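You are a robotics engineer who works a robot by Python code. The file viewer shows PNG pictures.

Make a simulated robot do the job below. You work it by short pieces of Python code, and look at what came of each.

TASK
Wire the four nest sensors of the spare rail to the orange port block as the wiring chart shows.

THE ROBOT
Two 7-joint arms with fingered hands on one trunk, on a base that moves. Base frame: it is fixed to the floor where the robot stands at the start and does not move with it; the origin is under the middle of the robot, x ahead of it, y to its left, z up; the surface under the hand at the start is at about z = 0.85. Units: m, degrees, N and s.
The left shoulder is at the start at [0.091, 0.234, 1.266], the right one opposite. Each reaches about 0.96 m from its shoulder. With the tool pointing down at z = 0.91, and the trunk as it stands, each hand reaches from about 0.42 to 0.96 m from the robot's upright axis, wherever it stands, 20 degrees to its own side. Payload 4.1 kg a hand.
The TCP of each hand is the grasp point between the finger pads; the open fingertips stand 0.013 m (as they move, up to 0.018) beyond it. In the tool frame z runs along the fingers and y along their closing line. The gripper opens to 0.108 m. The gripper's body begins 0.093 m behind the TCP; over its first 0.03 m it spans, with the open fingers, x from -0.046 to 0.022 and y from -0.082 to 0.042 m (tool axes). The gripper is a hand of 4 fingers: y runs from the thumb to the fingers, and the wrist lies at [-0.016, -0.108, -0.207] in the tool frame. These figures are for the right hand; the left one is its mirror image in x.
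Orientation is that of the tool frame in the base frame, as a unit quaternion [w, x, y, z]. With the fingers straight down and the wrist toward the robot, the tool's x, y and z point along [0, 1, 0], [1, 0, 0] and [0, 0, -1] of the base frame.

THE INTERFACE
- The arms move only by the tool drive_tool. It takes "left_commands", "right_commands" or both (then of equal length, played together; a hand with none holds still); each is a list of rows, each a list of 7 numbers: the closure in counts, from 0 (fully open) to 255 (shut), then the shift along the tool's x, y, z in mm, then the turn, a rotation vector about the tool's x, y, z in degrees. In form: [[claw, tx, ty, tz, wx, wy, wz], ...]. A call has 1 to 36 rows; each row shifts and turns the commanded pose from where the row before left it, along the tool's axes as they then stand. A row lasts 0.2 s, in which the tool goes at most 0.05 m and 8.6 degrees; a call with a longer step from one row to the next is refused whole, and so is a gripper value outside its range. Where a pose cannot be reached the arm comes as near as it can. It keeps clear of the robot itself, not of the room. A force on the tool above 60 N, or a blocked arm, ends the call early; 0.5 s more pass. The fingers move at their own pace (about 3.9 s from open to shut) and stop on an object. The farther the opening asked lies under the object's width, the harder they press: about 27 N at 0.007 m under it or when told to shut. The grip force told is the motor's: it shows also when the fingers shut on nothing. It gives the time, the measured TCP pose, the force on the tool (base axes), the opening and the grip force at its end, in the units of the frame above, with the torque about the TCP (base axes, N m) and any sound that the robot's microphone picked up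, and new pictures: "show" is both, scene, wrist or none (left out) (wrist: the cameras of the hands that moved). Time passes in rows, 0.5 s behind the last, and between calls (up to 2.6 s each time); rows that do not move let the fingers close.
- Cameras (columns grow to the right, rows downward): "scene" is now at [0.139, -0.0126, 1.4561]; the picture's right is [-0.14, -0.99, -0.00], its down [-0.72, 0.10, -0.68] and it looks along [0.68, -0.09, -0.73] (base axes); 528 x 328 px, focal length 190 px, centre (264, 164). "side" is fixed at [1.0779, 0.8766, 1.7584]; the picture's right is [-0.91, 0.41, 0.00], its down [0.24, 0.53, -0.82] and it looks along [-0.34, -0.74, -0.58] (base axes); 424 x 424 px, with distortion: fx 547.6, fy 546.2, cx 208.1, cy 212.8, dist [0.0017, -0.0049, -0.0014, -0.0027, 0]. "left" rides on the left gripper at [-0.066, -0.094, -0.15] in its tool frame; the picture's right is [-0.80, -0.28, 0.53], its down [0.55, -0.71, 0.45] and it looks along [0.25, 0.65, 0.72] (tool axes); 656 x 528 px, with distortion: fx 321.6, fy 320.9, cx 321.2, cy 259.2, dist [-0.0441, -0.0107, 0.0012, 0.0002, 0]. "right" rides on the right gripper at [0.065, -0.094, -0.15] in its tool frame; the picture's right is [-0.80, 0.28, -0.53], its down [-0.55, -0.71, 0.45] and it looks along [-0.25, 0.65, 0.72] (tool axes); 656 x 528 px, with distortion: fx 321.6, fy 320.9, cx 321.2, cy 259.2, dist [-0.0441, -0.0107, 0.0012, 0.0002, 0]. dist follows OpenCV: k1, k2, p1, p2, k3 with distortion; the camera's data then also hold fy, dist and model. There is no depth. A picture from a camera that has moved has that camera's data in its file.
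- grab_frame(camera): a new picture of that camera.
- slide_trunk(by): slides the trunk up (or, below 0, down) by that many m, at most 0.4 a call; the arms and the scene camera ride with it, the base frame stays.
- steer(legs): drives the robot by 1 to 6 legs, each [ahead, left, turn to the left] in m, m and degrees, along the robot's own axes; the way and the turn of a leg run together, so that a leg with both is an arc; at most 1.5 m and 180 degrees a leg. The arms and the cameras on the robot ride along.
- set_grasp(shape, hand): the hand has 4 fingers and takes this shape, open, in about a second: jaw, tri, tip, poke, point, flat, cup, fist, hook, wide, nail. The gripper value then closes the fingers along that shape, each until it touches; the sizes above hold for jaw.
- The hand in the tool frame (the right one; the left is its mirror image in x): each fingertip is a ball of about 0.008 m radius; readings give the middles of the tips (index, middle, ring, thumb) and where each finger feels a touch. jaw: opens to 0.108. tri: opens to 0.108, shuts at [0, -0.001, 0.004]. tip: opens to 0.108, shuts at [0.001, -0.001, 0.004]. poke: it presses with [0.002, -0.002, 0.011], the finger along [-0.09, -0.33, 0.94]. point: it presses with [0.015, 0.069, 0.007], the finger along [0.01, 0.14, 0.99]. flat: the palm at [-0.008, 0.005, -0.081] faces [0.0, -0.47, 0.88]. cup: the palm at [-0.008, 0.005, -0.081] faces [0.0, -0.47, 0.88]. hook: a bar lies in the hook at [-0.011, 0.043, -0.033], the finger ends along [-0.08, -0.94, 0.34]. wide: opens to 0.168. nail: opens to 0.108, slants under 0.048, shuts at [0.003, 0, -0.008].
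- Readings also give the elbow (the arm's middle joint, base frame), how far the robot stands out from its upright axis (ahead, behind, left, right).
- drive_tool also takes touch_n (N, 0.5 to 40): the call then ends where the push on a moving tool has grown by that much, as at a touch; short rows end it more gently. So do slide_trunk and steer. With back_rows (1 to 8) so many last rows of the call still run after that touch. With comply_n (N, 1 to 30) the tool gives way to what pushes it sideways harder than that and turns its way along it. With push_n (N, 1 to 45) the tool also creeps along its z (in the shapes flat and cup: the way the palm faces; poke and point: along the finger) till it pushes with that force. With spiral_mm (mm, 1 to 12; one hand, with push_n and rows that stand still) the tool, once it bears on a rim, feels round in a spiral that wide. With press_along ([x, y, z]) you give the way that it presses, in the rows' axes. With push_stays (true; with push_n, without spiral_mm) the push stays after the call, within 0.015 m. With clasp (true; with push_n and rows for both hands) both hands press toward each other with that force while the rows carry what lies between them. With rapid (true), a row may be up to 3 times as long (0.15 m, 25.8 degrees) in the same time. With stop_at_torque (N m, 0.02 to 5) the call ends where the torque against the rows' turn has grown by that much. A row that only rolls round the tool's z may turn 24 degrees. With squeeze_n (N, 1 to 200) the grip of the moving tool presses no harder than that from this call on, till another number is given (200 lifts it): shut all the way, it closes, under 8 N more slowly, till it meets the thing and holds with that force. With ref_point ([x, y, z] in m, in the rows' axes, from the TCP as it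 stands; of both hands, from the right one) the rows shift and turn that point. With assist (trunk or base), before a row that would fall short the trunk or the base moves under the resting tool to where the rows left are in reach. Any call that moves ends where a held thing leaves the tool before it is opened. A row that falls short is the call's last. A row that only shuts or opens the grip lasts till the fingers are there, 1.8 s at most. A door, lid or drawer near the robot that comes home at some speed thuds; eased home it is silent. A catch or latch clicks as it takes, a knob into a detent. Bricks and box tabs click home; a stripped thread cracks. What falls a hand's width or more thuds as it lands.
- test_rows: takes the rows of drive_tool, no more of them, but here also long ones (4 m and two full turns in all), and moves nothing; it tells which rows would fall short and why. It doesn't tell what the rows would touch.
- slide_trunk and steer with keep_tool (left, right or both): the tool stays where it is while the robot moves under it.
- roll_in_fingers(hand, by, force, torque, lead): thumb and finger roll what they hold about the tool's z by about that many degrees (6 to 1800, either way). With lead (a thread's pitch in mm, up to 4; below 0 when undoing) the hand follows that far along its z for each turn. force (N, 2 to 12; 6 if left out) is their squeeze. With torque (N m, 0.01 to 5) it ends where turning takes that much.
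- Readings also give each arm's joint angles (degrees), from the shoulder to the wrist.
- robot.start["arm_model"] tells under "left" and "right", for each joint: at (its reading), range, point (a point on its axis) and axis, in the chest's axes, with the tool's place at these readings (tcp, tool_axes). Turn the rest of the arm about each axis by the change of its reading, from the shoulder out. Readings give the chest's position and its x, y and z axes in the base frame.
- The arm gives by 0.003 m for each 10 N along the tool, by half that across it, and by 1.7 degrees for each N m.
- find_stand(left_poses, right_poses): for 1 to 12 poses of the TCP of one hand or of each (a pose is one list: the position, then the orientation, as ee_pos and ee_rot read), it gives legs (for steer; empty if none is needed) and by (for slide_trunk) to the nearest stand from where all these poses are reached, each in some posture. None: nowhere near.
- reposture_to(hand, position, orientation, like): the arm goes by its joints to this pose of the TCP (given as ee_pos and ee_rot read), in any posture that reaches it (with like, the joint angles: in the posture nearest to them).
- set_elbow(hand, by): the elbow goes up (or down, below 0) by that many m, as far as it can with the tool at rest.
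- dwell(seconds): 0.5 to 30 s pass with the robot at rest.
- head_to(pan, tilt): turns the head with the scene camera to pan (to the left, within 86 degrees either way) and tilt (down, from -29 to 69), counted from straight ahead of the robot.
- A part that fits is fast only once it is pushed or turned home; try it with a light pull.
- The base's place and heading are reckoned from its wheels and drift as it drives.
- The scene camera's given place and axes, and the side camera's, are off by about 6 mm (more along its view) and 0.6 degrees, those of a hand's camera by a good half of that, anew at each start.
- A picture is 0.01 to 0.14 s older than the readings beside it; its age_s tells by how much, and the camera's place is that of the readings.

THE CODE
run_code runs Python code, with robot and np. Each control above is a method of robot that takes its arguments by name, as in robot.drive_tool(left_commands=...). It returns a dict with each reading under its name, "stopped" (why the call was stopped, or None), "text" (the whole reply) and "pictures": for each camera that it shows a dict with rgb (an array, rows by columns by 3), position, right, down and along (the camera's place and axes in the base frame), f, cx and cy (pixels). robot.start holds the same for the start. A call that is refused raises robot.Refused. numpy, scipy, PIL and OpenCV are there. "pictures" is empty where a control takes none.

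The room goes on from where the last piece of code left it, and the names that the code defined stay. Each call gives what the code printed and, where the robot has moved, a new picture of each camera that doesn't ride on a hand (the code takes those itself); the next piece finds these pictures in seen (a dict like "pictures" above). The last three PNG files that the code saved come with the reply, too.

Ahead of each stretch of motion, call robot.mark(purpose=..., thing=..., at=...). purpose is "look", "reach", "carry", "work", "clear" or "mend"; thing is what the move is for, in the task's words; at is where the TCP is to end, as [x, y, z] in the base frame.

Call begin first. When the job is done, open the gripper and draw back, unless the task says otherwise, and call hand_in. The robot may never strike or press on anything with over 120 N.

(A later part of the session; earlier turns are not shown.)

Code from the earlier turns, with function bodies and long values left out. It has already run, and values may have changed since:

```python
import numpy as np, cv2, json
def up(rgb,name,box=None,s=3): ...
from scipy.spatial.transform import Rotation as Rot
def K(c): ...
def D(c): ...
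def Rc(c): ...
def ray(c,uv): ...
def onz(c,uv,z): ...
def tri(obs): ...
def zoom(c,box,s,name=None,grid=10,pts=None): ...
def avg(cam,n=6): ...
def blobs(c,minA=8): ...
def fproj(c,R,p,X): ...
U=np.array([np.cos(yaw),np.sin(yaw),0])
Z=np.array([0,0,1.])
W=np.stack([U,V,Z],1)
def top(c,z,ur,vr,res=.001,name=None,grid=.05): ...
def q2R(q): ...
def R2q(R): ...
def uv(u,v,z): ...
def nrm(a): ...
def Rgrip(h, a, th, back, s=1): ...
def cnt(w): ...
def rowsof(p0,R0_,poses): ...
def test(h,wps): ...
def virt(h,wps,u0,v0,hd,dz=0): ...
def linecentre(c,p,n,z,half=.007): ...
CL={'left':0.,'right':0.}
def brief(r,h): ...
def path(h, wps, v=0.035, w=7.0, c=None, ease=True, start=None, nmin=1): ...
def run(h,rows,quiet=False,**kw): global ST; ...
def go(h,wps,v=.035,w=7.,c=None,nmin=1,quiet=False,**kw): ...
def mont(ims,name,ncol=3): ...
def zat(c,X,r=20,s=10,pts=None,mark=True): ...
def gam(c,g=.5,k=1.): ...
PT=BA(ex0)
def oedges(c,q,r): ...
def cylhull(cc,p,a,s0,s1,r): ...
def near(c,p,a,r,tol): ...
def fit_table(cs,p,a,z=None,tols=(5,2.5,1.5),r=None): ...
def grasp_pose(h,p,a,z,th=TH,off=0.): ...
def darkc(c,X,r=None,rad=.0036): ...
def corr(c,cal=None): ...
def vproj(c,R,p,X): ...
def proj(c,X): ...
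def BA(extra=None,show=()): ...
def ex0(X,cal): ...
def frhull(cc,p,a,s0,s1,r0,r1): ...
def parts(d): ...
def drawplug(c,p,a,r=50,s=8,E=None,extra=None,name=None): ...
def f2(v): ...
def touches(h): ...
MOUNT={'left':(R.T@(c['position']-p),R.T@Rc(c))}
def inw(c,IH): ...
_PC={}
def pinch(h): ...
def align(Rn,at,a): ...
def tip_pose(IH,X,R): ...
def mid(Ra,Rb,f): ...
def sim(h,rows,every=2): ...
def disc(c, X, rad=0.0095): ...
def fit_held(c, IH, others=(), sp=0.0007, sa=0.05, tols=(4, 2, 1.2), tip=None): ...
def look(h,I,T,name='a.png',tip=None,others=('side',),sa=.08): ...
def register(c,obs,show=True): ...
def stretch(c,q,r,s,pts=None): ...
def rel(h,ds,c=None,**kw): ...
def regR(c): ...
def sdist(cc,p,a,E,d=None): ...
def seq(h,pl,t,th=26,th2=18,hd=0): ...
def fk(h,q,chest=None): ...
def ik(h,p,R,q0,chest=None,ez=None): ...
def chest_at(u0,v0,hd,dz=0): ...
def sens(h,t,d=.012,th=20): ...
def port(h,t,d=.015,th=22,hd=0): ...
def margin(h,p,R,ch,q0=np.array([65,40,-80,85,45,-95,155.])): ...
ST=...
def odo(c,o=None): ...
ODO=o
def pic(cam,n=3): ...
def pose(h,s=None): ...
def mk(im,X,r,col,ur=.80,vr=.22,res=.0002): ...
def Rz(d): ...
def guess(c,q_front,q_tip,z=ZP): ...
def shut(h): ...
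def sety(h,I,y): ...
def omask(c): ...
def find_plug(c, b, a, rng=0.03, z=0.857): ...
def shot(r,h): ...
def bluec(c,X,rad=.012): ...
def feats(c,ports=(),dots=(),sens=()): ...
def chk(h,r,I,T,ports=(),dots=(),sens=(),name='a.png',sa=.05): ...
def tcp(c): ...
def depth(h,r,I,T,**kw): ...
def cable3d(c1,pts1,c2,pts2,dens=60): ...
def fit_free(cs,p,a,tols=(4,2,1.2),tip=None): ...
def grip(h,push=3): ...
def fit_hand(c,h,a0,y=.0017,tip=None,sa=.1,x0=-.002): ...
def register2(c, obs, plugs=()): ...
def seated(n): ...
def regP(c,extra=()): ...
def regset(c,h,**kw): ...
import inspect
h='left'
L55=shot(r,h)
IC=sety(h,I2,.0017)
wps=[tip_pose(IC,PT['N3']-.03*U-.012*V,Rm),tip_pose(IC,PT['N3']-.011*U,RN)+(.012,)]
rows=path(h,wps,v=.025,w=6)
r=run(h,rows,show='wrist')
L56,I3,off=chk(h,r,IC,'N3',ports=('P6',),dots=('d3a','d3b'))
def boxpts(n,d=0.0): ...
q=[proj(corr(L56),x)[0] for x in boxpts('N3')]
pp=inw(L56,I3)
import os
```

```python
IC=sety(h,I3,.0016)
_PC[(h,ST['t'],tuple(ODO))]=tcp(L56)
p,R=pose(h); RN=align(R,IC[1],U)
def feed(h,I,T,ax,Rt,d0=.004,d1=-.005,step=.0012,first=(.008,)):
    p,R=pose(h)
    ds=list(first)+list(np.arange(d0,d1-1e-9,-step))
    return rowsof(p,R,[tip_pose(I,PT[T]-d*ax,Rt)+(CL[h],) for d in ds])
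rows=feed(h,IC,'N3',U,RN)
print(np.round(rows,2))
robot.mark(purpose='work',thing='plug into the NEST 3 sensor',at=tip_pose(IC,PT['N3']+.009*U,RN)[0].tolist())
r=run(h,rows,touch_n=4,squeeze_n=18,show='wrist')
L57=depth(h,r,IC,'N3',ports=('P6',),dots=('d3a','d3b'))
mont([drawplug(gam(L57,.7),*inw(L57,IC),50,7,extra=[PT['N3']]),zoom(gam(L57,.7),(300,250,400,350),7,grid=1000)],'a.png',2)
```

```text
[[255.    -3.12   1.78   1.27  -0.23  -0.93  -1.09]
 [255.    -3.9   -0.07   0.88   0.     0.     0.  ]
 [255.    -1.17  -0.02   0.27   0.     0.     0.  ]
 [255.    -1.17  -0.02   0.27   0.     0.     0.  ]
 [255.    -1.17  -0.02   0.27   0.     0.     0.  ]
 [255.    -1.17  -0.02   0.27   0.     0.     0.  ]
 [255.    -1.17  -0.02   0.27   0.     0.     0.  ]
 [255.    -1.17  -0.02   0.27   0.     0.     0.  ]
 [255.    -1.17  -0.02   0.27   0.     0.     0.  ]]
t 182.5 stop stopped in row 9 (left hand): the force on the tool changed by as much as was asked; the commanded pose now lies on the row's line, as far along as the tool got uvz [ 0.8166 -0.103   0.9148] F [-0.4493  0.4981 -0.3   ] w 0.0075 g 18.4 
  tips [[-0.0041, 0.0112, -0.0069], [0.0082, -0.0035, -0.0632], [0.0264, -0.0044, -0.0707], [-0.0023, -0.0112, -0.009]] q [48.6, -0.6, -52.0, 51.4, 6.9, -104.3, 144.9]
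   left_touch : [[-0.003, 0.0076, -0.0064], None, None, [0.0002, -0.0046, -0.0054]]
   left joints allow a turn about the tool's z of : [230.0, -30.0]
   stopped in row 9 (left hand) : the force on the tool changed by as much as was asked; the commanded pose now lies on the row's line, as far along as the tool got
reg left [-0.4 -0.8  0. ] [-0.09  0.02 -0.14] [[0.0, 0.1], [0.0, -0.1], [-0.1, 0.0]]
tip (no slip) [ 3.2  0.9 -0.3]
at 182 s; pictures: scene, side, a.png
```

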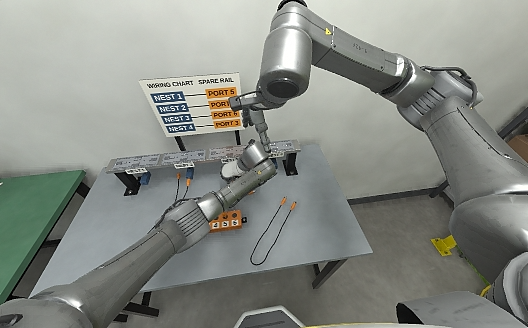

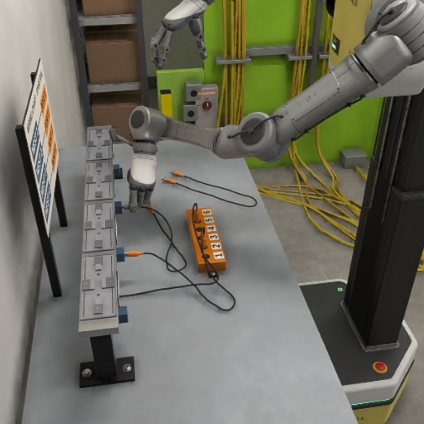

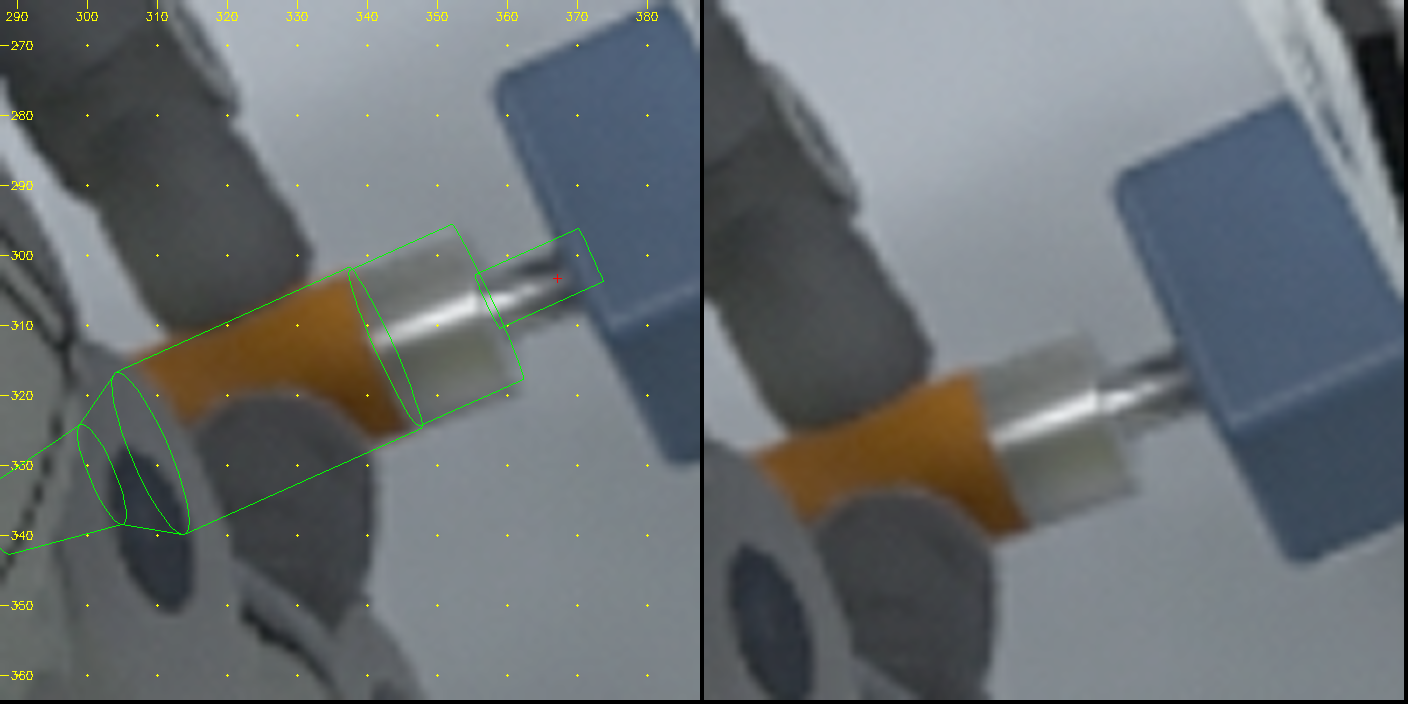

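```python
r=rel(h,[(1.2,-.35,0),(1.2,-.35,0)]+[(1.2,0,0)]*8,touch_n=18,squeeze_n=21,show='wrist')
print([l for l in r['text'].split('\n') if 'heard' in l or 'sound' in l])
L58=depth(h,r,IC,'N3',ports=('P6',),dots=('d3a','d3b'))
mont([drawplug(gam(L58,.7),*inw(L58,IC),50,7,extra=[PT['N3']]),zoom(gam(L58,.7),(300,250,400,350),7,grid=1000)],'a.png',2)
```

```text
t 185.0 stop None uvz [ 0.8251 -0.1038  0.9159] F [-11.4818   0.2436   1.3   ] w 0.0067 g 20.8 
  tips [[-0.0032, 0.0118, -0.008], [0.0082, -0.0035, -0.0632], [0.0264, -0.0044, -0.0707], [-0.0023, -0.0112, -0.009]] q [51.4, -0.4, -55.4, 48.0, 11.9, -102.2, 146.4]
   left_touch : [[-0.001, 0.0079, -0.0055], None, None, [0.0001, -0.0048, -0.0039]]
   left joints allow a turn about the tool's z of : [220.0, -20.0]
   heard : snap
['heard: snap']
reg left [-0.8  0.1  1.2] [-0.03 -0.07 -0.06] [[-0.0, 0.0], [-0.1, 0.0], [0.1, -0.0]]
tip (no slip) [11.9  0.   0.7]
at 185 s; pictures: scene, side, a.png
```

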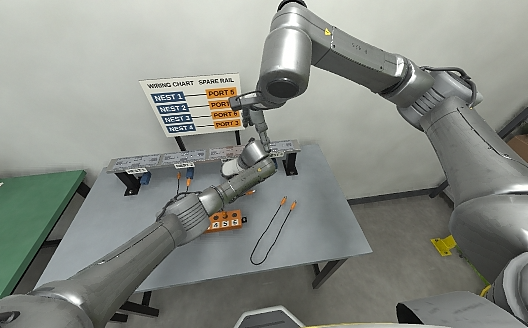

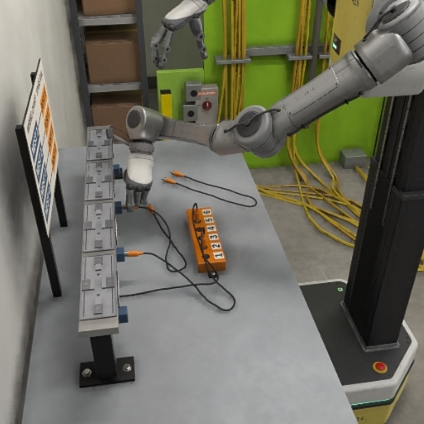

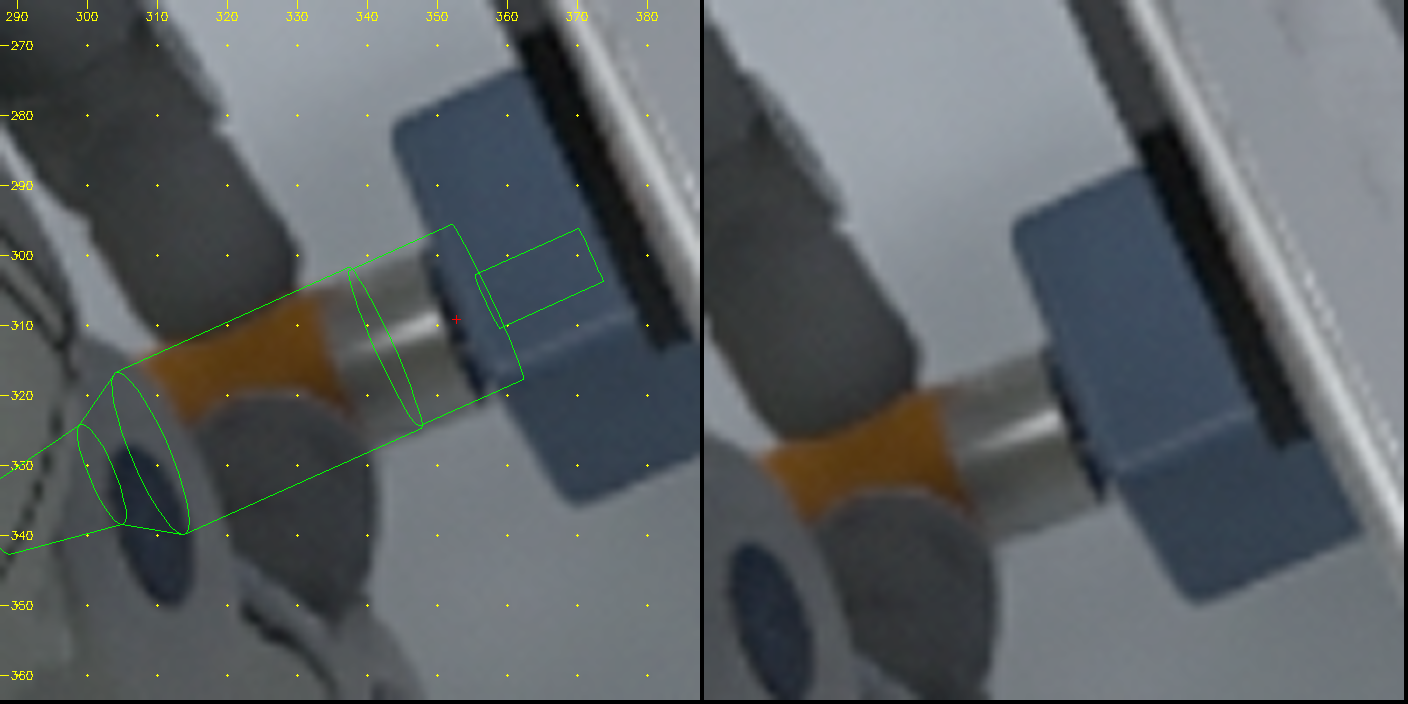

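```python
robot.mark(purpose='work',thing='light pull on the plug in the NEST 3 sensor',at=(pose(h)[0]-.004*U).tolist())
r=rel(h,[(-2.2,0,0),(-2.2,0,0),(-2.1,0,0),(0,0,0),(0,0,0)],show='wrist'); print(np.array(r['left_mean force'])@W)
L59=depth(h,r,IC,'N3',ports=('P6',),dots=('d3a','d3b'))
RC=pic('right'); SC=pic('scene'); S=pic('side')
mont([drawplug(gam(L59,.7),*inw(L59,IC),50,7,extra=[PT['N3']]),zoom(gam(L59,.7),(0,0,656,528),1.33,grid=1000)],'a.png',2)
mont([zoom(gam(RC,.7),(0,0,656,528),1.5,grid=1000),zoom(S,(100,150,280,330),4.4,grid=1000)],'b.png',2)
```

```text
t 186.0 stop None uvz [ 0.8245 -0.1045  0.9157] F [ 3.6979 -1.3622  0.1   ] w 0.0067 g 21.0 
  tips [[-0.0021, 0.0126, -0.0075], [0.0082, -0.0035, -0.0632], [0.0264, -0.0044, -0.0707], [-0.0023, -0.0112, -0.009]] q [50.7, 0.1, -55.1, 50.0, 11.1, -103.2, 146.5]
   left_mean force : [2.86, -1.93, 0.6]
   left_touch : [[-0.0017, 0.0075, -0.0053], None, None, [-0.001, -0.0054, -0.0039]]
   right_mean force : [-0.33, -0.46, 0.23]
   left joints allow a turn about the tool's z of : [230.0, -30.0]
[ 3.2714 -1.0964  0.6   ]
reg left [-1.8  0.4 -0.1] [ 0.02 -0.02 -0.03] [[0.0, -0.0], [-0.1, -0.1], [-0.0, 0.1]]
tip (no slip) [11.7  0.1  1.4]
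at 186 s; pictures: scene, side, a.png, b.png
```

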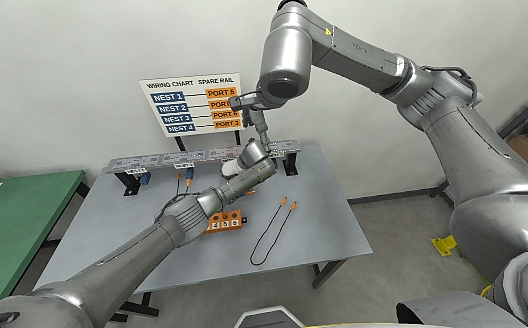

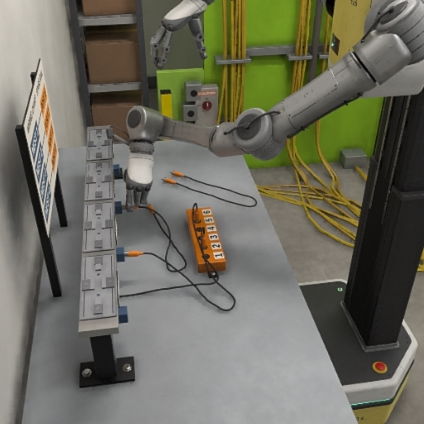

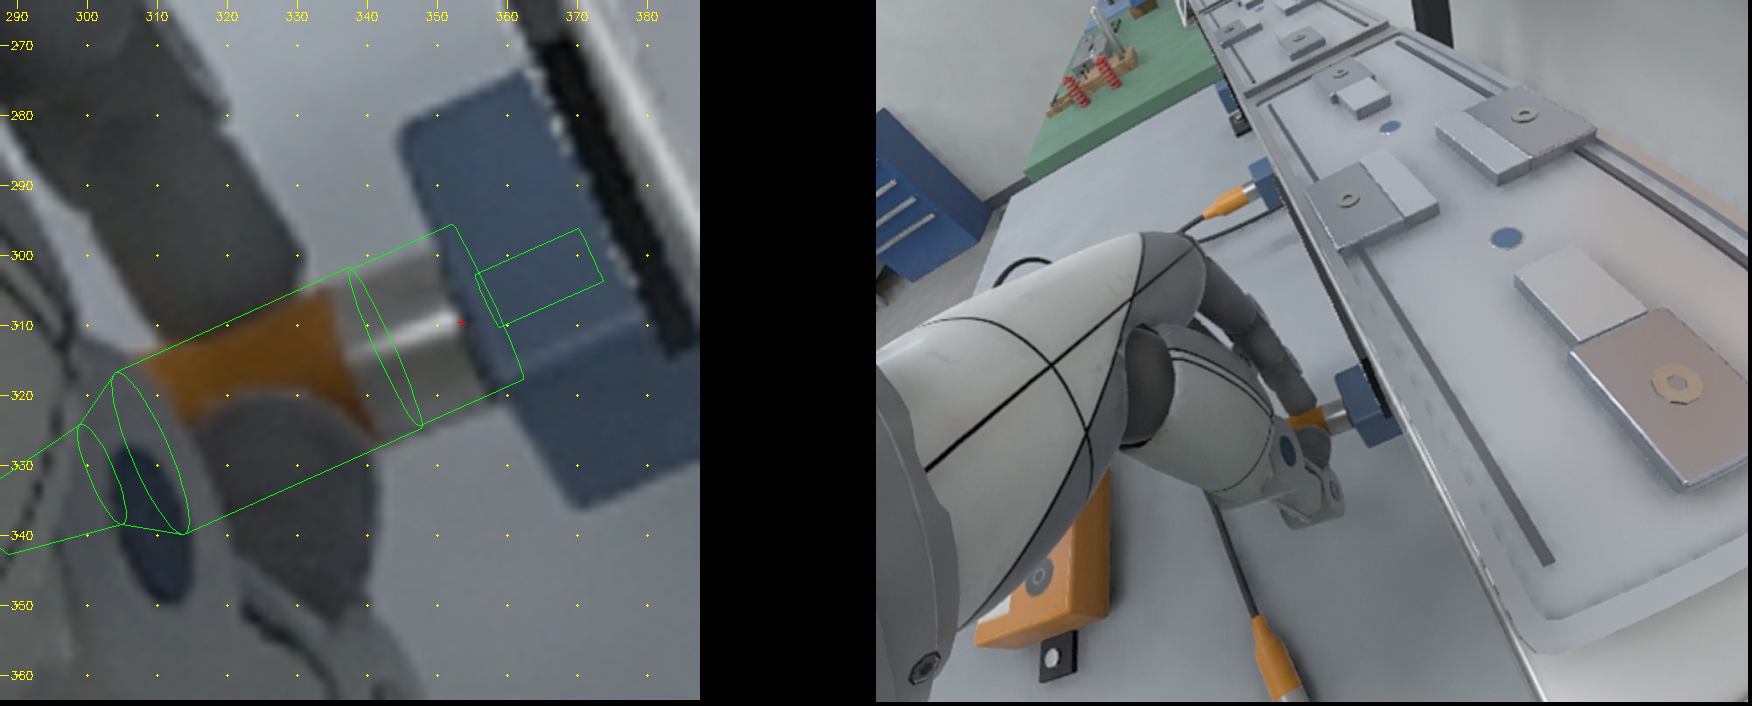

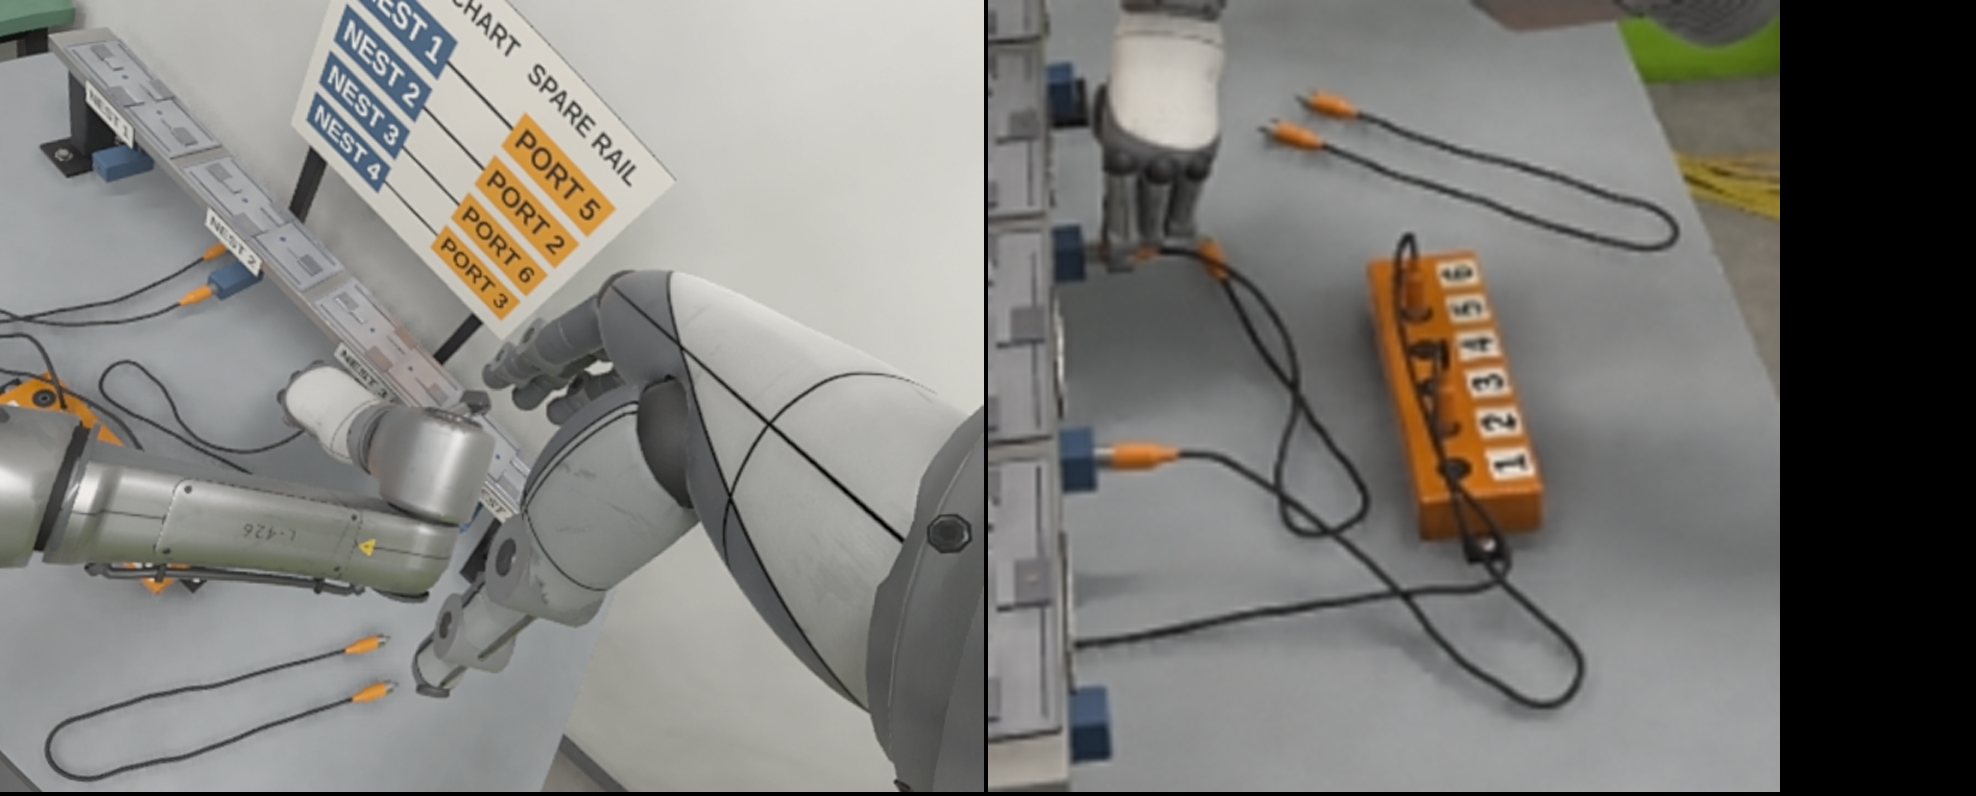

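```python
c=corr(L59)
q1=onz(c,np.array([(1258-876)/1.33,618/1.33]),.8575); q2=onz(c,np.array([(1288-876)/1.33,693/1.33]),.8575)
print(q1@W,q2@W)
a=nrm(q2-q1); b=q2-.0105*a
print(b@W,a@W)
pg,Rg=grasp_pose(h,b,a,.8605,th=20)
for hd in (10,20,30,40):
    pP,RP=port(h,'P6',-.009,20,hd)
    print(hd,test(h,[(pg+.05*Z,Rg),(pg,Rg),(pg+.06*Z,Rg),(pP+.06*Z,RP),(pP,RP)])['text'].split('\n')[0], (pP+RP@MOUNT[h][0])@W)
```

```text
[ 0.7614 -0.1533  0.8575] [ 0.7687 -0.1862  0.8575]
[ 0.7664 -0.176   0.8575] [ 0.2159 -0.9764  0.    ]
10 every row is in reach [ 0.4761 -0.0355  0.8614]
20 every row is in reach [ 0.4675 -0.0661  0.8614]
30 every row is in reach [ 0.4642 -0.0977  0.8614]
40 every row is in reach [ 0.4665 -0.1295  0.8614]
at 186 s; pictures: scene, side
```

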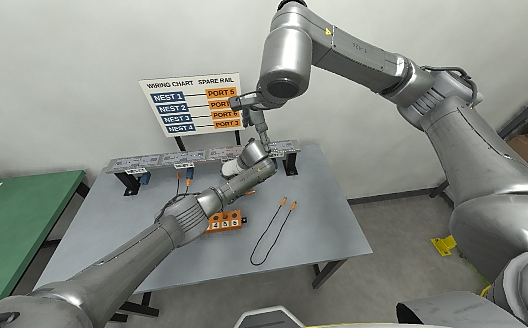

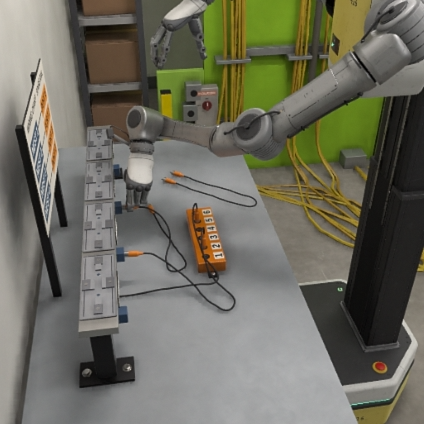

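```python
TH=15
p,R=pose(h)
robot.mark(purpose='clear',thing='plug in the NEST 3 sensor',at=(p+uv(-.008,0,.026)).tolist())
r=rel(h,[(1,0.3,0),(0,0,0),(0,0,0)],c=cnt(.026))
p,R=pose(h)
pg,Rg=grasp_pose(h,b,a,.8605,th=TH)
wps=[(p+uv(-.006,-.002,.026),R,.016),(uv(.785,-.165,.94),mid(R,Rg,.55)),(pg+uv(0,-.012,.055),Rg),(pg+uv(0,-.005,.028),Rg,.016)]
rows=path(h,wps,v=.03,w=7); sim(h,rows,2)
if r['left_width']>.02:
    robot.mark(purpose='reach',thing='free plug of the NEST 3 lead',at=pg.tolist())
    r=run(h,rows,show='wrist')
    L60=shot(r,h)
    for k in ['P6','N3','N4']: print(k,np.round(proj(corr(L60),PT[k])[0],1))
    b2,a2,sc=find_plug(L60,b,a); print(b2@W,a2@W,sc)
    mont([drawplug(gam(L60,.7),b2,a2,50,7),zoom(gam(L60,.7),(0,0,656,528),1.33,grid=1000)],'a.png',2)
```

```text
t 187.1 stop None uvz [ 0.8246 -0.1041  0.9141] F [ 0.0697  0.1231 -0.3   ] w 0.0246 g 0.1 
  tips [[-0.0023, 0.0202, -0.0084], [0.0085, -0.0036, -0.0605], [0.0271, -0.006, -0.0678], [0.0002, -0.0192, -0.0086]] q [50.8, 0.1, -55.1, 49.7, 11.3, -103.1, 146.4]
   left_mean force : [0.31, -0.57, 1.15]
   right_mean force : [0.08, 0.13, -0.25]
   left joints allow a turn about the tool's z of : [230.0, -30.0]
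0 tcp [ 0.823 -0.105  0.922] cam [ 0.855 -0.196  1.084] wrist [ 0.764 -0.214  1.121]
2 tcp [ 0.815 -0.114  0.94 ] cam [ 0.838 -0.207  1.103] wrist [ 0.745 -0.216  1.139]
4 tcp [ 0.804 -0.132  0.94 ] cam [ 0.804 -0.228  1.103] wrist [ 0.711 -0.214  1.139]
6 tcp [ 0.793 -0.151  0.94 ] cam [ 0.77  -0.243  1.103] wrist [ 0.682 -0.207  1.138]
8 tcp [ 0.783 -0.167  0.937] cam [ 0.738 -0.25   1.1  ] wrist [ 0.661 -0.195  1.134]
10 tcp [ 0.775 -0.176  0.925] cam [ 0.711 -0.246  1.088] wrist [ 0.649 -0.174  1.122]
12 tcp [ 0.768 -0.186  0.912] cam [ 0.688 -0.237  1.075] wrist [ 0.644 -0.152  1.109]
14 tcp [ 0.765 -0.184  0.889] cam [ 0.68  -0.228  1.051] wrist [ 0.645 -0.14   1.084]
15 tcp [ 0.765 -0.182  0.881] cam [ 0.68  -0.226  1.044] wrist [ 0.645 -0.138  1.077]
every row is in reach
t 191.1 stop None uvz [ 0.7655 -0.1825  0.8823] F [ 0.1765 -0.2624 -0.3   ] w 0.0266 g 0.0 
  tips [[-0.0008, 0.0219, -0.0067], [0.0092, -0.0048, -0.0506], [0.0268, -0.0077, -0.0605], [0.0002, -0.021, -0.0087]] q [42.3, 22.0, -75.3, 84.7, 6.7, -63.4, 104.3]
   left joints allow a turn about the tool's z of : [140.0, -110.0]
P6 [174.6 602.6]
N3 [194.3 222.1]
N4 [497.6 130.8]
[ 0.7657 -0.1764  0.857 ] [ 0.2482 -0.9687  0.    ] 25.208752185106277
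at 191 s; pictures: scene, side, a.png
```

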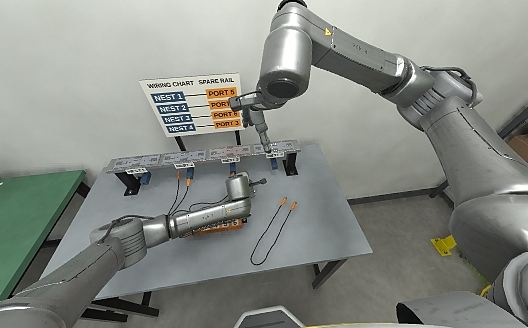

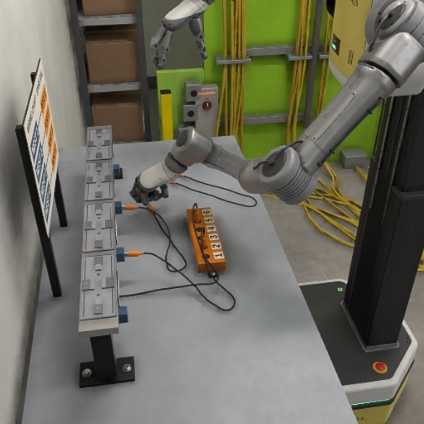

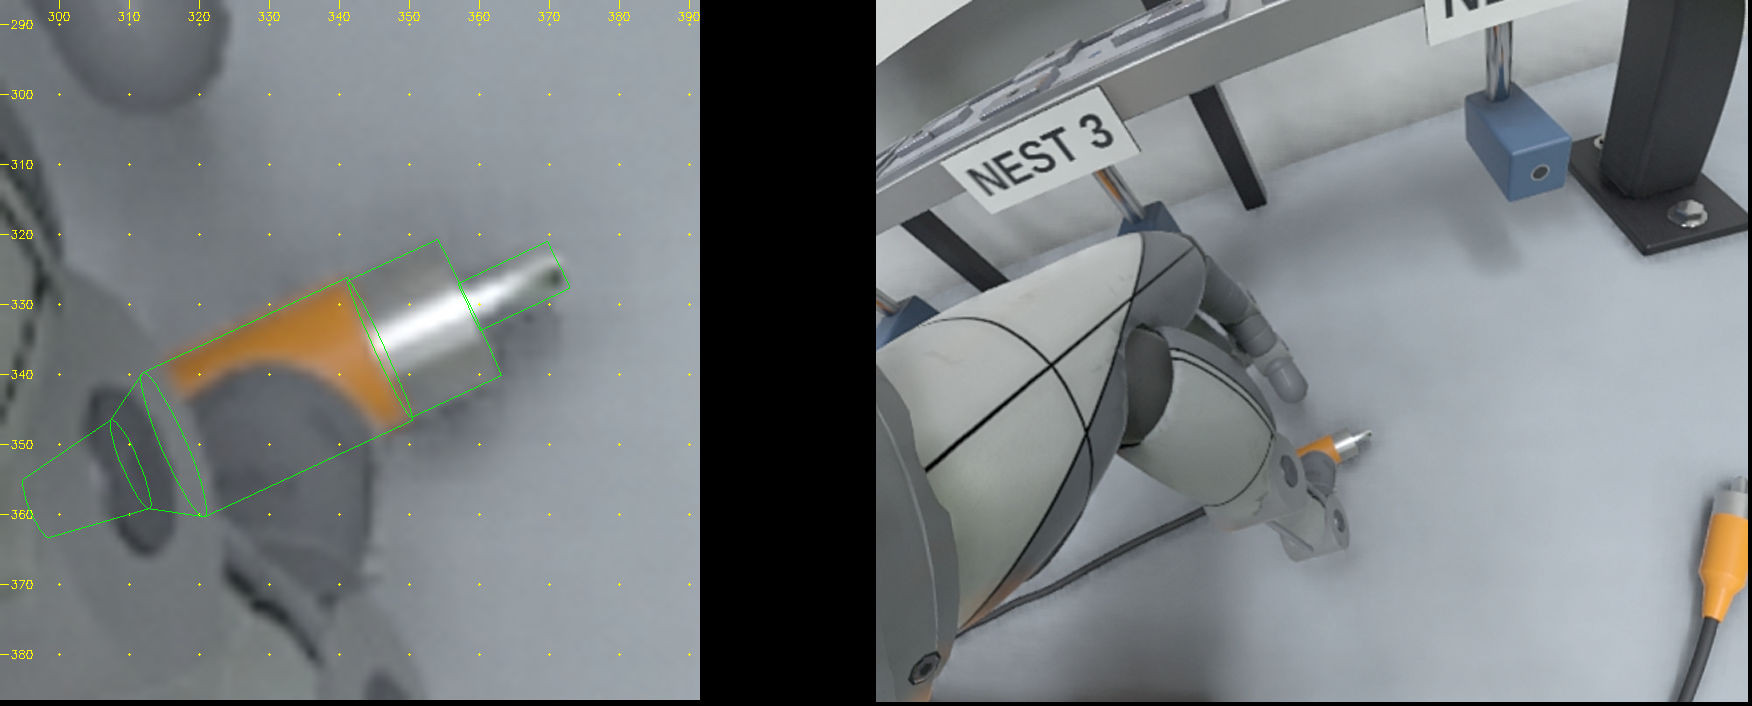

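```python
regset(L60,h,sens=('N4',))
b,a=fit_table([L60],b2,a2,.8574,tols=(4,2,1)); print(b@W,a@W)
pg,Rg=grasp_pose(h,b,a,.8605,th=TH,off=0.0005)
r=go(h,[(pg+.012*Z,Rg,.012),(pg,Rg,.008)],c=cnt(.023),touch_n=4,show='wrist')
L61=shot(r,h); regset(L61,h,sens=('N4',))
b,a=fit_table([L61],b,a,.8574,tols=(4,2,1)); print(b@W,a@W, pinch(h)@W)
P0,R0=tcp(L61); print('in tool',R0.T@(b-P0),R0.T@a)
mont([drawplug(gam(L61,.7),b,a,50,7),zoom(pic('side'),(110,160,190,240),8.7,grid=1000)],'b.png',2)
if abs((R0.T@(b-P0))[0]+.002)<.0025 and abs((R0.T@(b-P0))[1])<.004 and pinch(h)[:,2].max()<.8635:
    L62=grip(h)
```

```text
reg left [-0.1  0.6 -0.5] [-0.03 -0.03  0.01] [[-0.0, 0.0]]
[ 0.7651 -0.1759  0.8574] [ 0.2485 -0.9686  0.    ]
t 192.8 stop None uvz [ 0.7643 -0.1792  0.8534] F [ 0.1068 -0.3855  0.8   ] w 0.0224 g 0.1 
  tips [[-0.0025, 0.0204, -0.0074], [0.0092, -0.0048, -0.0506], [0.0268, -0.0077, -0.0605], [0.0002, -0.0204, -0.0085]] q [41.0, 20.2, -76.6, 79.6, 4.0, -60.9, 106.8]
   left joints allow a turn about the tool's z of : [130.0, -100.0]
reg left [0.5 0.6 0.3] [ 0.01 -0.04 -0.03] [[-0.0, -0.0]]
[ 0.7656 -0.1759  0.8573] [ 0.2587 -0.966   0.    ] [[ 0.7837 -0.1735  0.8603]
 [ 0.7435 -0.1805  0.8604]]
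in tool [ 0.0003  0.0022 -0.0052] [-0.9654  0.0176  0.2603]
Traceback (most recent call last):
  File "code98", line 10, in <module>
    if abs((R0.T@(b-P0))[0]+.002)<.0025 and abs((R0.T@(b-P0))[1])<.004 and pinch(h)[:,2].max()<.8635:
                                                                           ~~~~~~~~^^^^^
TypeError: tuple indices must be integers or slices, not tuple
at 193 s; pictures: scene, side, b.png
```

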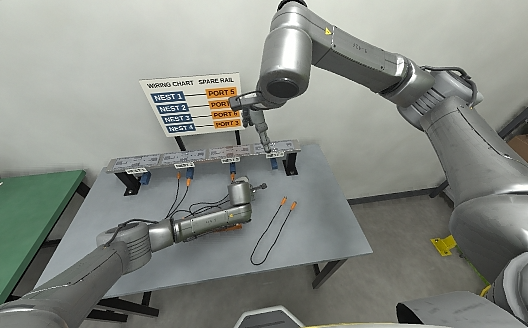

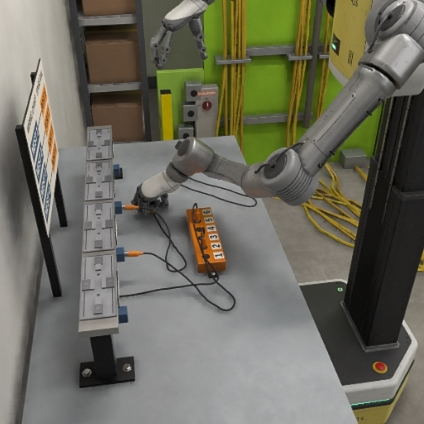

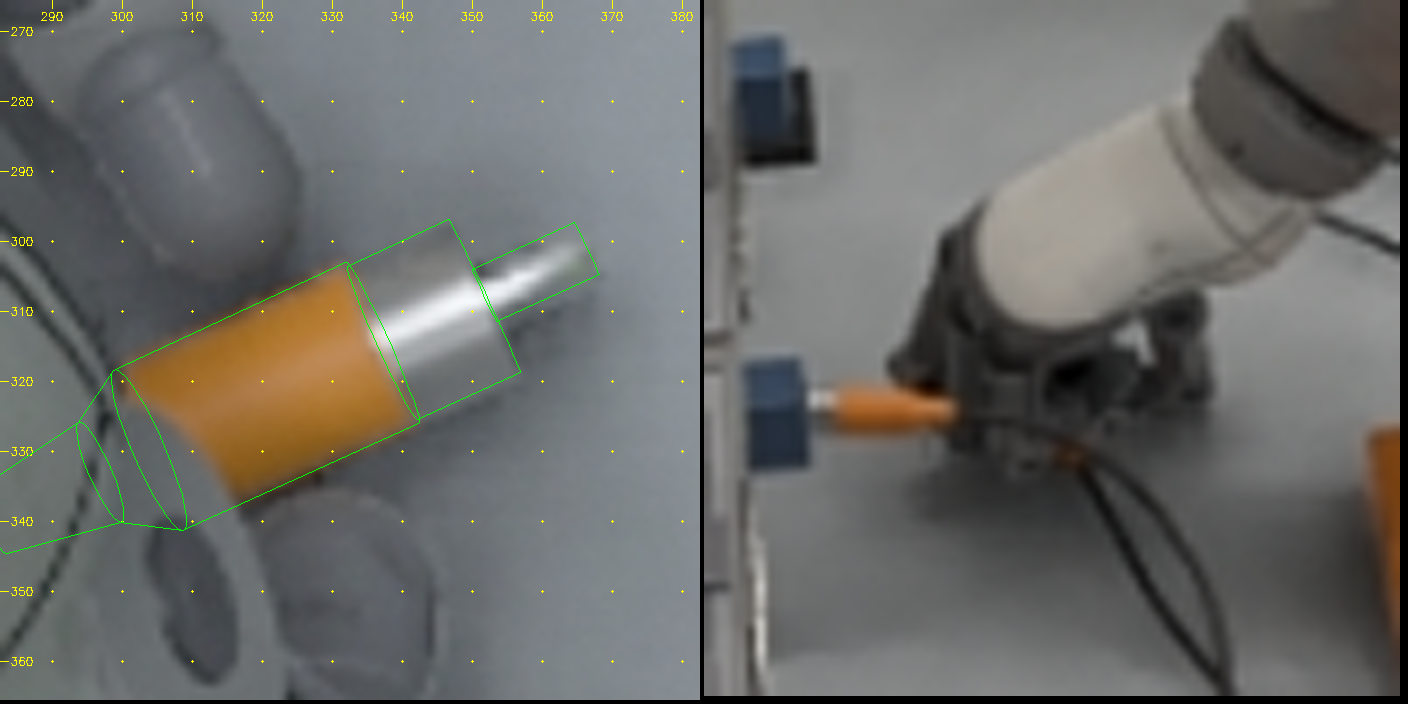

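```python
L62=grip(h)
P0,R0=tcp(L62)
I0=(R0.T@(b-P0),R0.T@a); IC=fit_hand(L62,h,I0[1],x0=0.); print(I0,IC)
drawplug(gam(L62,.7),*inw(L62,IC),50,7,name='b.png')
p,R=pose(h)
pP,RP=port(h,'P6',.04,TH,28); RP=align(RP,IC[1],-Z)
wps=[(p+uv(0,-.005,.02),R,.012),(uv(.745,-.18,.91),mid(R,RP,.2)),(uv(.70,-.145,.94),mid(R,RP,.65)),tip_pose(IC,PT['P6']+.03*Z+uv(.008,-.008,0),mid(R,RP,.95)),tip_pose(IC,PT['P6']+.012*Z,RP)+(.01,)]
rows=path(h,wps,v=.025,w=6); sim(h,rows,2)
```

```text
t 194.8 stop None uvz [ 0.7657 -0.1787  0.8504] F [0.2787 0.4923 1.9   ] w 0.0078 g 5.5 
  tips [[-0.0028, 0.0136, -0.0072], [0.0097, -0.0022, -0.0602], [0.0271, -0.0062, -0.0685], [-0.0018, -0.0115, -0.0098]] q [41.0, 20.0, -76.5, 79.2, 3.9, -60.5, 106.7]
   left_mean force : [-0.22, -0.18, 3.15]
   left_touch : [[-0.0017, 0.0083, -0.0063], None, None, [-0.0001, -0.0057, -0.006]]
   right_mean force : [-0.08, -0.14, 0.0]
   left joints allow a turn about the tool's z of : [130.0, -100.0]
t 195.7 stop None uvz [ 0.7655 -0.1788  0.8503] F [ 0.2136 -0.771   2.9   ] w 0.0075 g 11.8 
  tips [[-0.0025, 0.0136, -0.0075], [0.01, -0.0021, -0.0625], [0.0276, -0.0049, -0.0698], [-0.0015, -0.0112, -0.0086]] q [41.0, 20.0, -76.6, 79.2, 3.9, -60.5, 106.7]
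   left_mean force : [-0.31, 0.61, 2.91]
   left_touch : [[-0.0023, 0.0082, -0.0065], None, None, [-0.0022, -0.0041, -0.0085]]
   right_mean force : [0.06, 0.26, 0.21]
   left joints allow a turn about the tool's z of : [130.0, -100.0]
(array([ 0.002 ,  0.0026, -0.0064]), array([-0.9649,  0.0192,  0.2619])) (array([-0.    ,  0.0017, -0.0066]), array([-0.963 , -0.0086,  0.2692]))
0 tcp [ 0.764 -0.181  0.857] cam [ 0.679 -0.227  1.019] wrist [ 0.641 -0.14   1.052]
2 tcp [ 0.76  -0.184  0.879] cam [ 0.67  -0.236  1.036] wrist [ 0.634 -0.149  1.073]
4 tcp [ 0.75  -0.181  0.899] cam [ 0.643 -0.246  1.04 ] wrist [ 0.613 -0.163  1.088]
6 tcp [ 0.74  -0.176  0.913] cam [ 0.616 -0.249  1.035] wrist [ 0.591 -0.172  1.093]
8 tcp [ 0.73  -0.168  0.92 ] cam [ 0.59  -0.245  1.02 ] wrist [ 0.568 -0.175  1.089]
10 tcp [ 0.719 -0.16   0.927] cam [ 0.565 -0.235  1.005] wrist [ 0.545 -0.174  1.083]
12 tcp [ 0.709 -0.152  0.934] cam [ 0.542 -0.22   0.989] wrist [ 0.522 -0.171  1.074]
14 tcp [ 0.698 -0.142  0.94 ] cam [ 0.521 -0.199  0.972] wrist [ 0.5   -0.161  1.063]
16 tcp [ 0.684 -0.128  0.939] cam [ 0.5   -0.169  0.951] wrist [ 0.476 -0.143  1.045]
18 tcp [ 0.67  -0.112  0.939] cam [ 0.483 -0.134  0.932] wrist [ 0.454 -0.121  1.028]
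20 tcp [ 0.658 -0.1    0.933] cam [ 0.47  -0.104  0.914] wrist [ 0.436 -0.1    1.009]
22 tcp [ 0.652 -0.096  0.921] cam [ 0.465 -0.091  0.897] wrist [ 0.428 -0.092  0.991]
every row is in reach
at 196 s; pictures: scene, side, a.png, b.png
```

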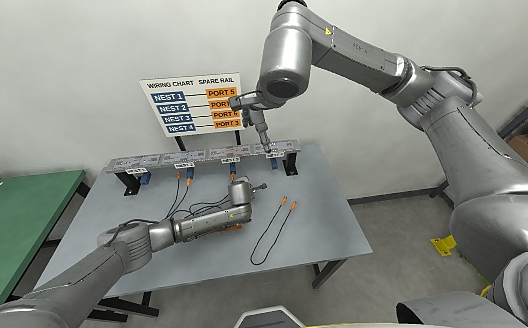

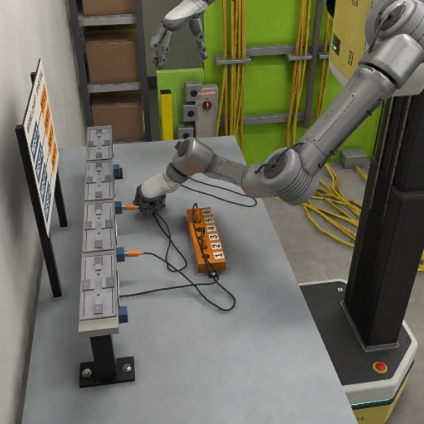

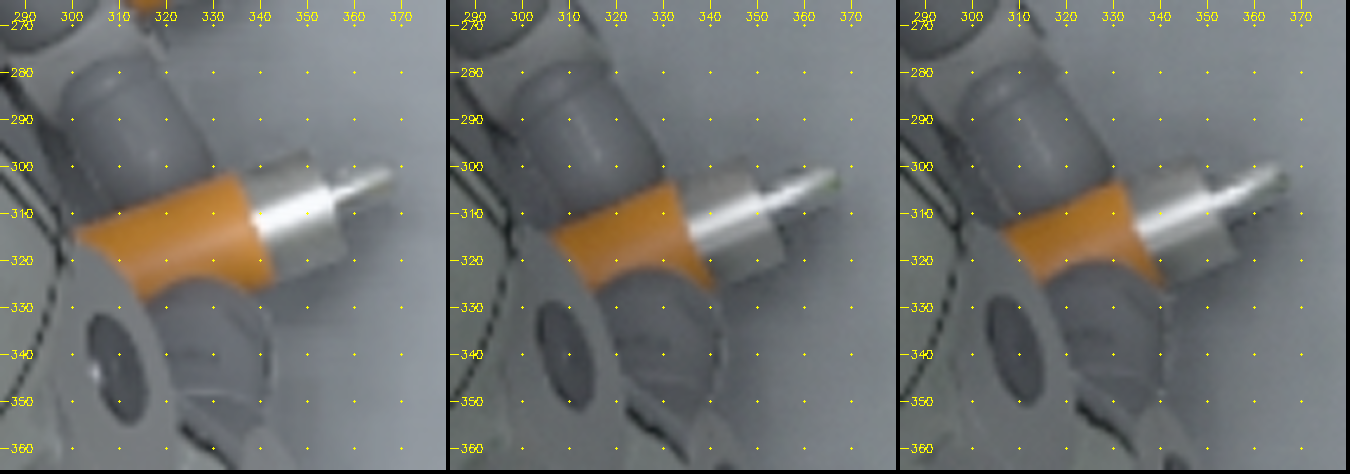

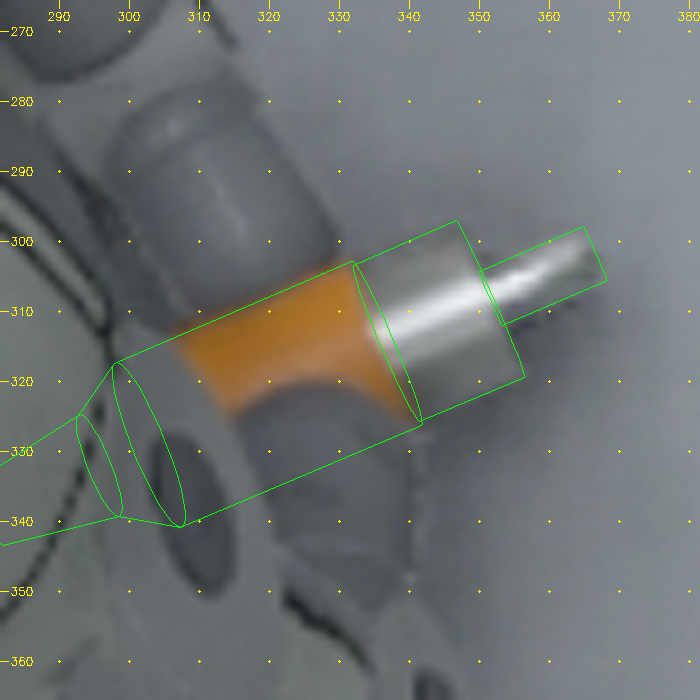

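```python
def intool(h,rows,Xs,every=1,frm=0):
    p,R=pose(h)
    for i,r in enumerate(rows):
        p=p+R@np.array(r[1:4])/1e3; R=R@Rot.from_rotvec(np.radians(r[4:])).as_matrix()
        if i>=frm and (i%every==0 or i==len(rows)-1): print(i,[np.round(R.T@(X-p)*1e3).astype(int).tolist() for X in Xs])
Xs=[PT['P5']+d*Z for d in (.02,.045,.075)]
intool(h,rows,Xs,1,8)
wps=[(p+uv(0,-.005,.02),R,.012),(uv(.74,-.185,.91),mid(R,RP,.2)),(uv(.68,-.16,.938),mid(R,RP,.65)),tip_pose(IC,PT['P6']+.026*Z+uv(.0,-.015,0),mid(R,RP,.95)),tip_pose(IC,PT['P6']+.012*Z,RP)+(.01,)]
rows=path(h,wps,v=.025,w=6); intool(h,rows,Xs,1,8); sim(h,rows,4)
```

```text
8 [[86, -104, 14], [93, -97, -9], [100, -89, -37]]
9 [[74, -105, 20], [83, -98, -3], [93, -89, -30]]
10 [[62, -105, 24], [72, -98, 2], [84, -89, -24]]
11 [[49, -104, 28], [61, -97, 7], [76, -89, -18]]
12 [[37, -103, 30], [51, -96, 11], [67, -88, -12]]
13 [[24, -101, 32], [40, -94, 14], [59, -86, -8]]
14 [[12, -96, 32], [29, -90, 15], [50, -82, -5]]
15 [[1, -88, 30], [20, -82, 14], [43, -75, -4]]
16 [[-8, -79, 27], [12, -74, 13], [36, -68, -3]]
17 [[-16, -69, 24], [5, -65, 12], [31, -60, -3]]
18 [[-22, -58, 22], [0, -55, 11], [27, -51, -1]]
19 [[-27, -48, 20], [-3, -46, 11], [24, -43, 0]]
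20 [[-25, -40, 18], [-1, -38, 10], [27, -37, 1]]
21 [[-18, -34, 16], [6, -34, 9], [35, -33, 1]]
22 [[-15, -32, 16], [9, -32, 9], [38, -32, 1]]
8 [[97, -95, 18], [103, -89, -6], [110, -81, -34]]
9 [[86, -96, 25], [94, -89, 2], [104, -81, -25]]
10 [[76, -96, 31], [86, -89, 9], [98, -80, -17]]
11 [[64, -95, 37], [76, -88, 16], [91, -80, -9]]
12 [[53, -95, 42], [67, -88, 22], [84, -79, -1]]
13 [[42, -93, 47], [57, -86, 28], [76, -78, 6]]
14 [[30, -90, 48], [47, -84, 31], [68, -76, 11]]
15 [[17, -84, 46], [36, -79, 30], [58, -72, 12]]
16 [[6, -77, 42], [26, -72, 28], [50, -66, 11]]
17 [[-4, -69, 38], [18, -65, 25], [43, -60, 10]]
18 [[-12, -60, 34], [10, -57, 23], [37, -53, 10]]
19 [[-18, -50, 30], [5, -48, 21], [33, -46, 9]]
20 [[-20, -42, 25], [4, -41, 17], [32, -39, 7]]
21 [[-17, -35, 19], [7, -35, 12], [36, -34, 3]]
22 [[-15, -32, 16], [9, -32, 9], [38, -32, 1]]
0 tcp [ 0.764 -0.181  0.857] cam [ 0.679 -0.227  1.019] wrist [ 0.641 -0.14   1.052]
4 tcp [ 0.747 -0.185  0.899] cam [ 0.64  -0.249  1.04 ] wrist [ 0.61  -0.166  1.087]
8 tcp [ 0.72  -0.177  0.919] cam [ 0.581 -0.253  1.02 ] wrist [ 0.559 -0.183  1.089]
12 tcp [ 0.692 -0.165  0.932] cam [ 0.526 -0.234  0.988] wrist [ 0.506 -0.184  1.073]
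16 tcp [ 0.669 -0.14   0.937] cam [ 0.486 -0.183  0.95 ] wrist [ 0.462 -0.156  1.044]
20 tcp [ 0.652 -0.106  0.931] cam [ 0.465 -0.111  0.912] wrist [ 0.431 -0.106  1.007]
22 tcp [ 0.652 -0.096  0.921] cam [ 0.465 -0.091  0.897] wrist [ 0.428 -0.092  0.991]
every row is in reach
at 196 s; pictures: scene, side
```

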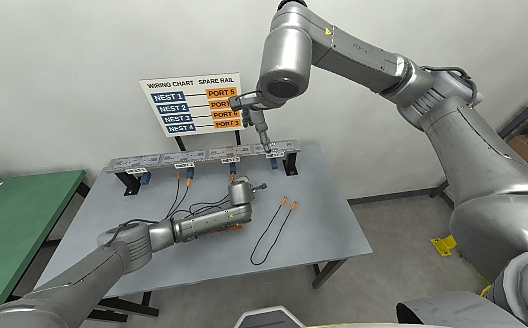

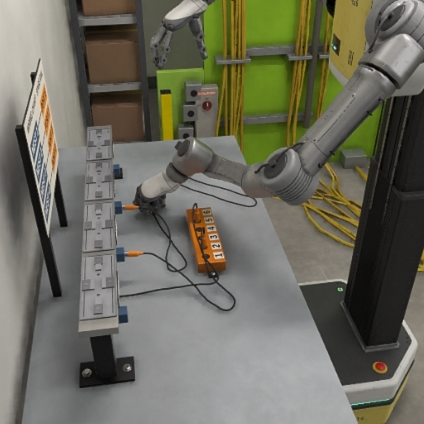

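```python
robot.mark(purpose='carry',thing='free plug of the NEST 3 lead, to PORT 6',at=tip_pose(IC,PT['P6']+.012*Z,RP)[0].tolist())
wps1=wps[:3]+[(uv(.667,-.138,.937),mid(R,RP,.8))]
r=go(h,wps1,v=.025,w=6,squeeze_n=15,show='wrist')
L63=shot(r,h)
for k in ['P6','P4','P3','N3','N4','N1']: print(k,np.round(proj(corr(L63),PT[k])[0],1))
I2=fit_held(L63,IC); print(I2)
mont([drawplug(gam(L63,.7),*inw(L63,I2),50,7),zoom(gam(L63,.7),(0,0,656,528),1.33,grid=1000,pts=[proj(corr(L63),PT[k])[0] for k in ['P6','P4','N3','N4','N1']])],'a.png',2)
```

```text
t 199.8 stop None uvz [ 0.6675 -0.1381  0.9361] F [ 0.1823  0.4656 -0.3   ] w 0.0067 g 15.0 
  tips [[-0.0026, 0.0116, -0.0074], [0.01, -0.0021, -0.0625], [0.0276, -0.0049, -0.0698], [-0.0015, -0.0112, -0.0086]] q [56.1, 22.2, -116.0, 99.6, -21.3, -95.4, 66.8]
   left_touch : [[-0.003, 0.0083, -0.0061], None, None, [-0.0016, -0.0045, -0.0069]]
   left joints allow a turn about the tool's z of : [160.0, -100.0]
P6 [439.9 391.1]
P4 [450.7 526.9]
P3 [453.4 586.1]
N3 [333.7 322.8]
N4 [315.4 147.6]
N1 [365.8 635.4]
(array([-0.0002,  0.0013, -0.0063]), array([-0.9626, -0.0148,  0.2707]))
at 200 s; pictures: scene, side, a.png
```

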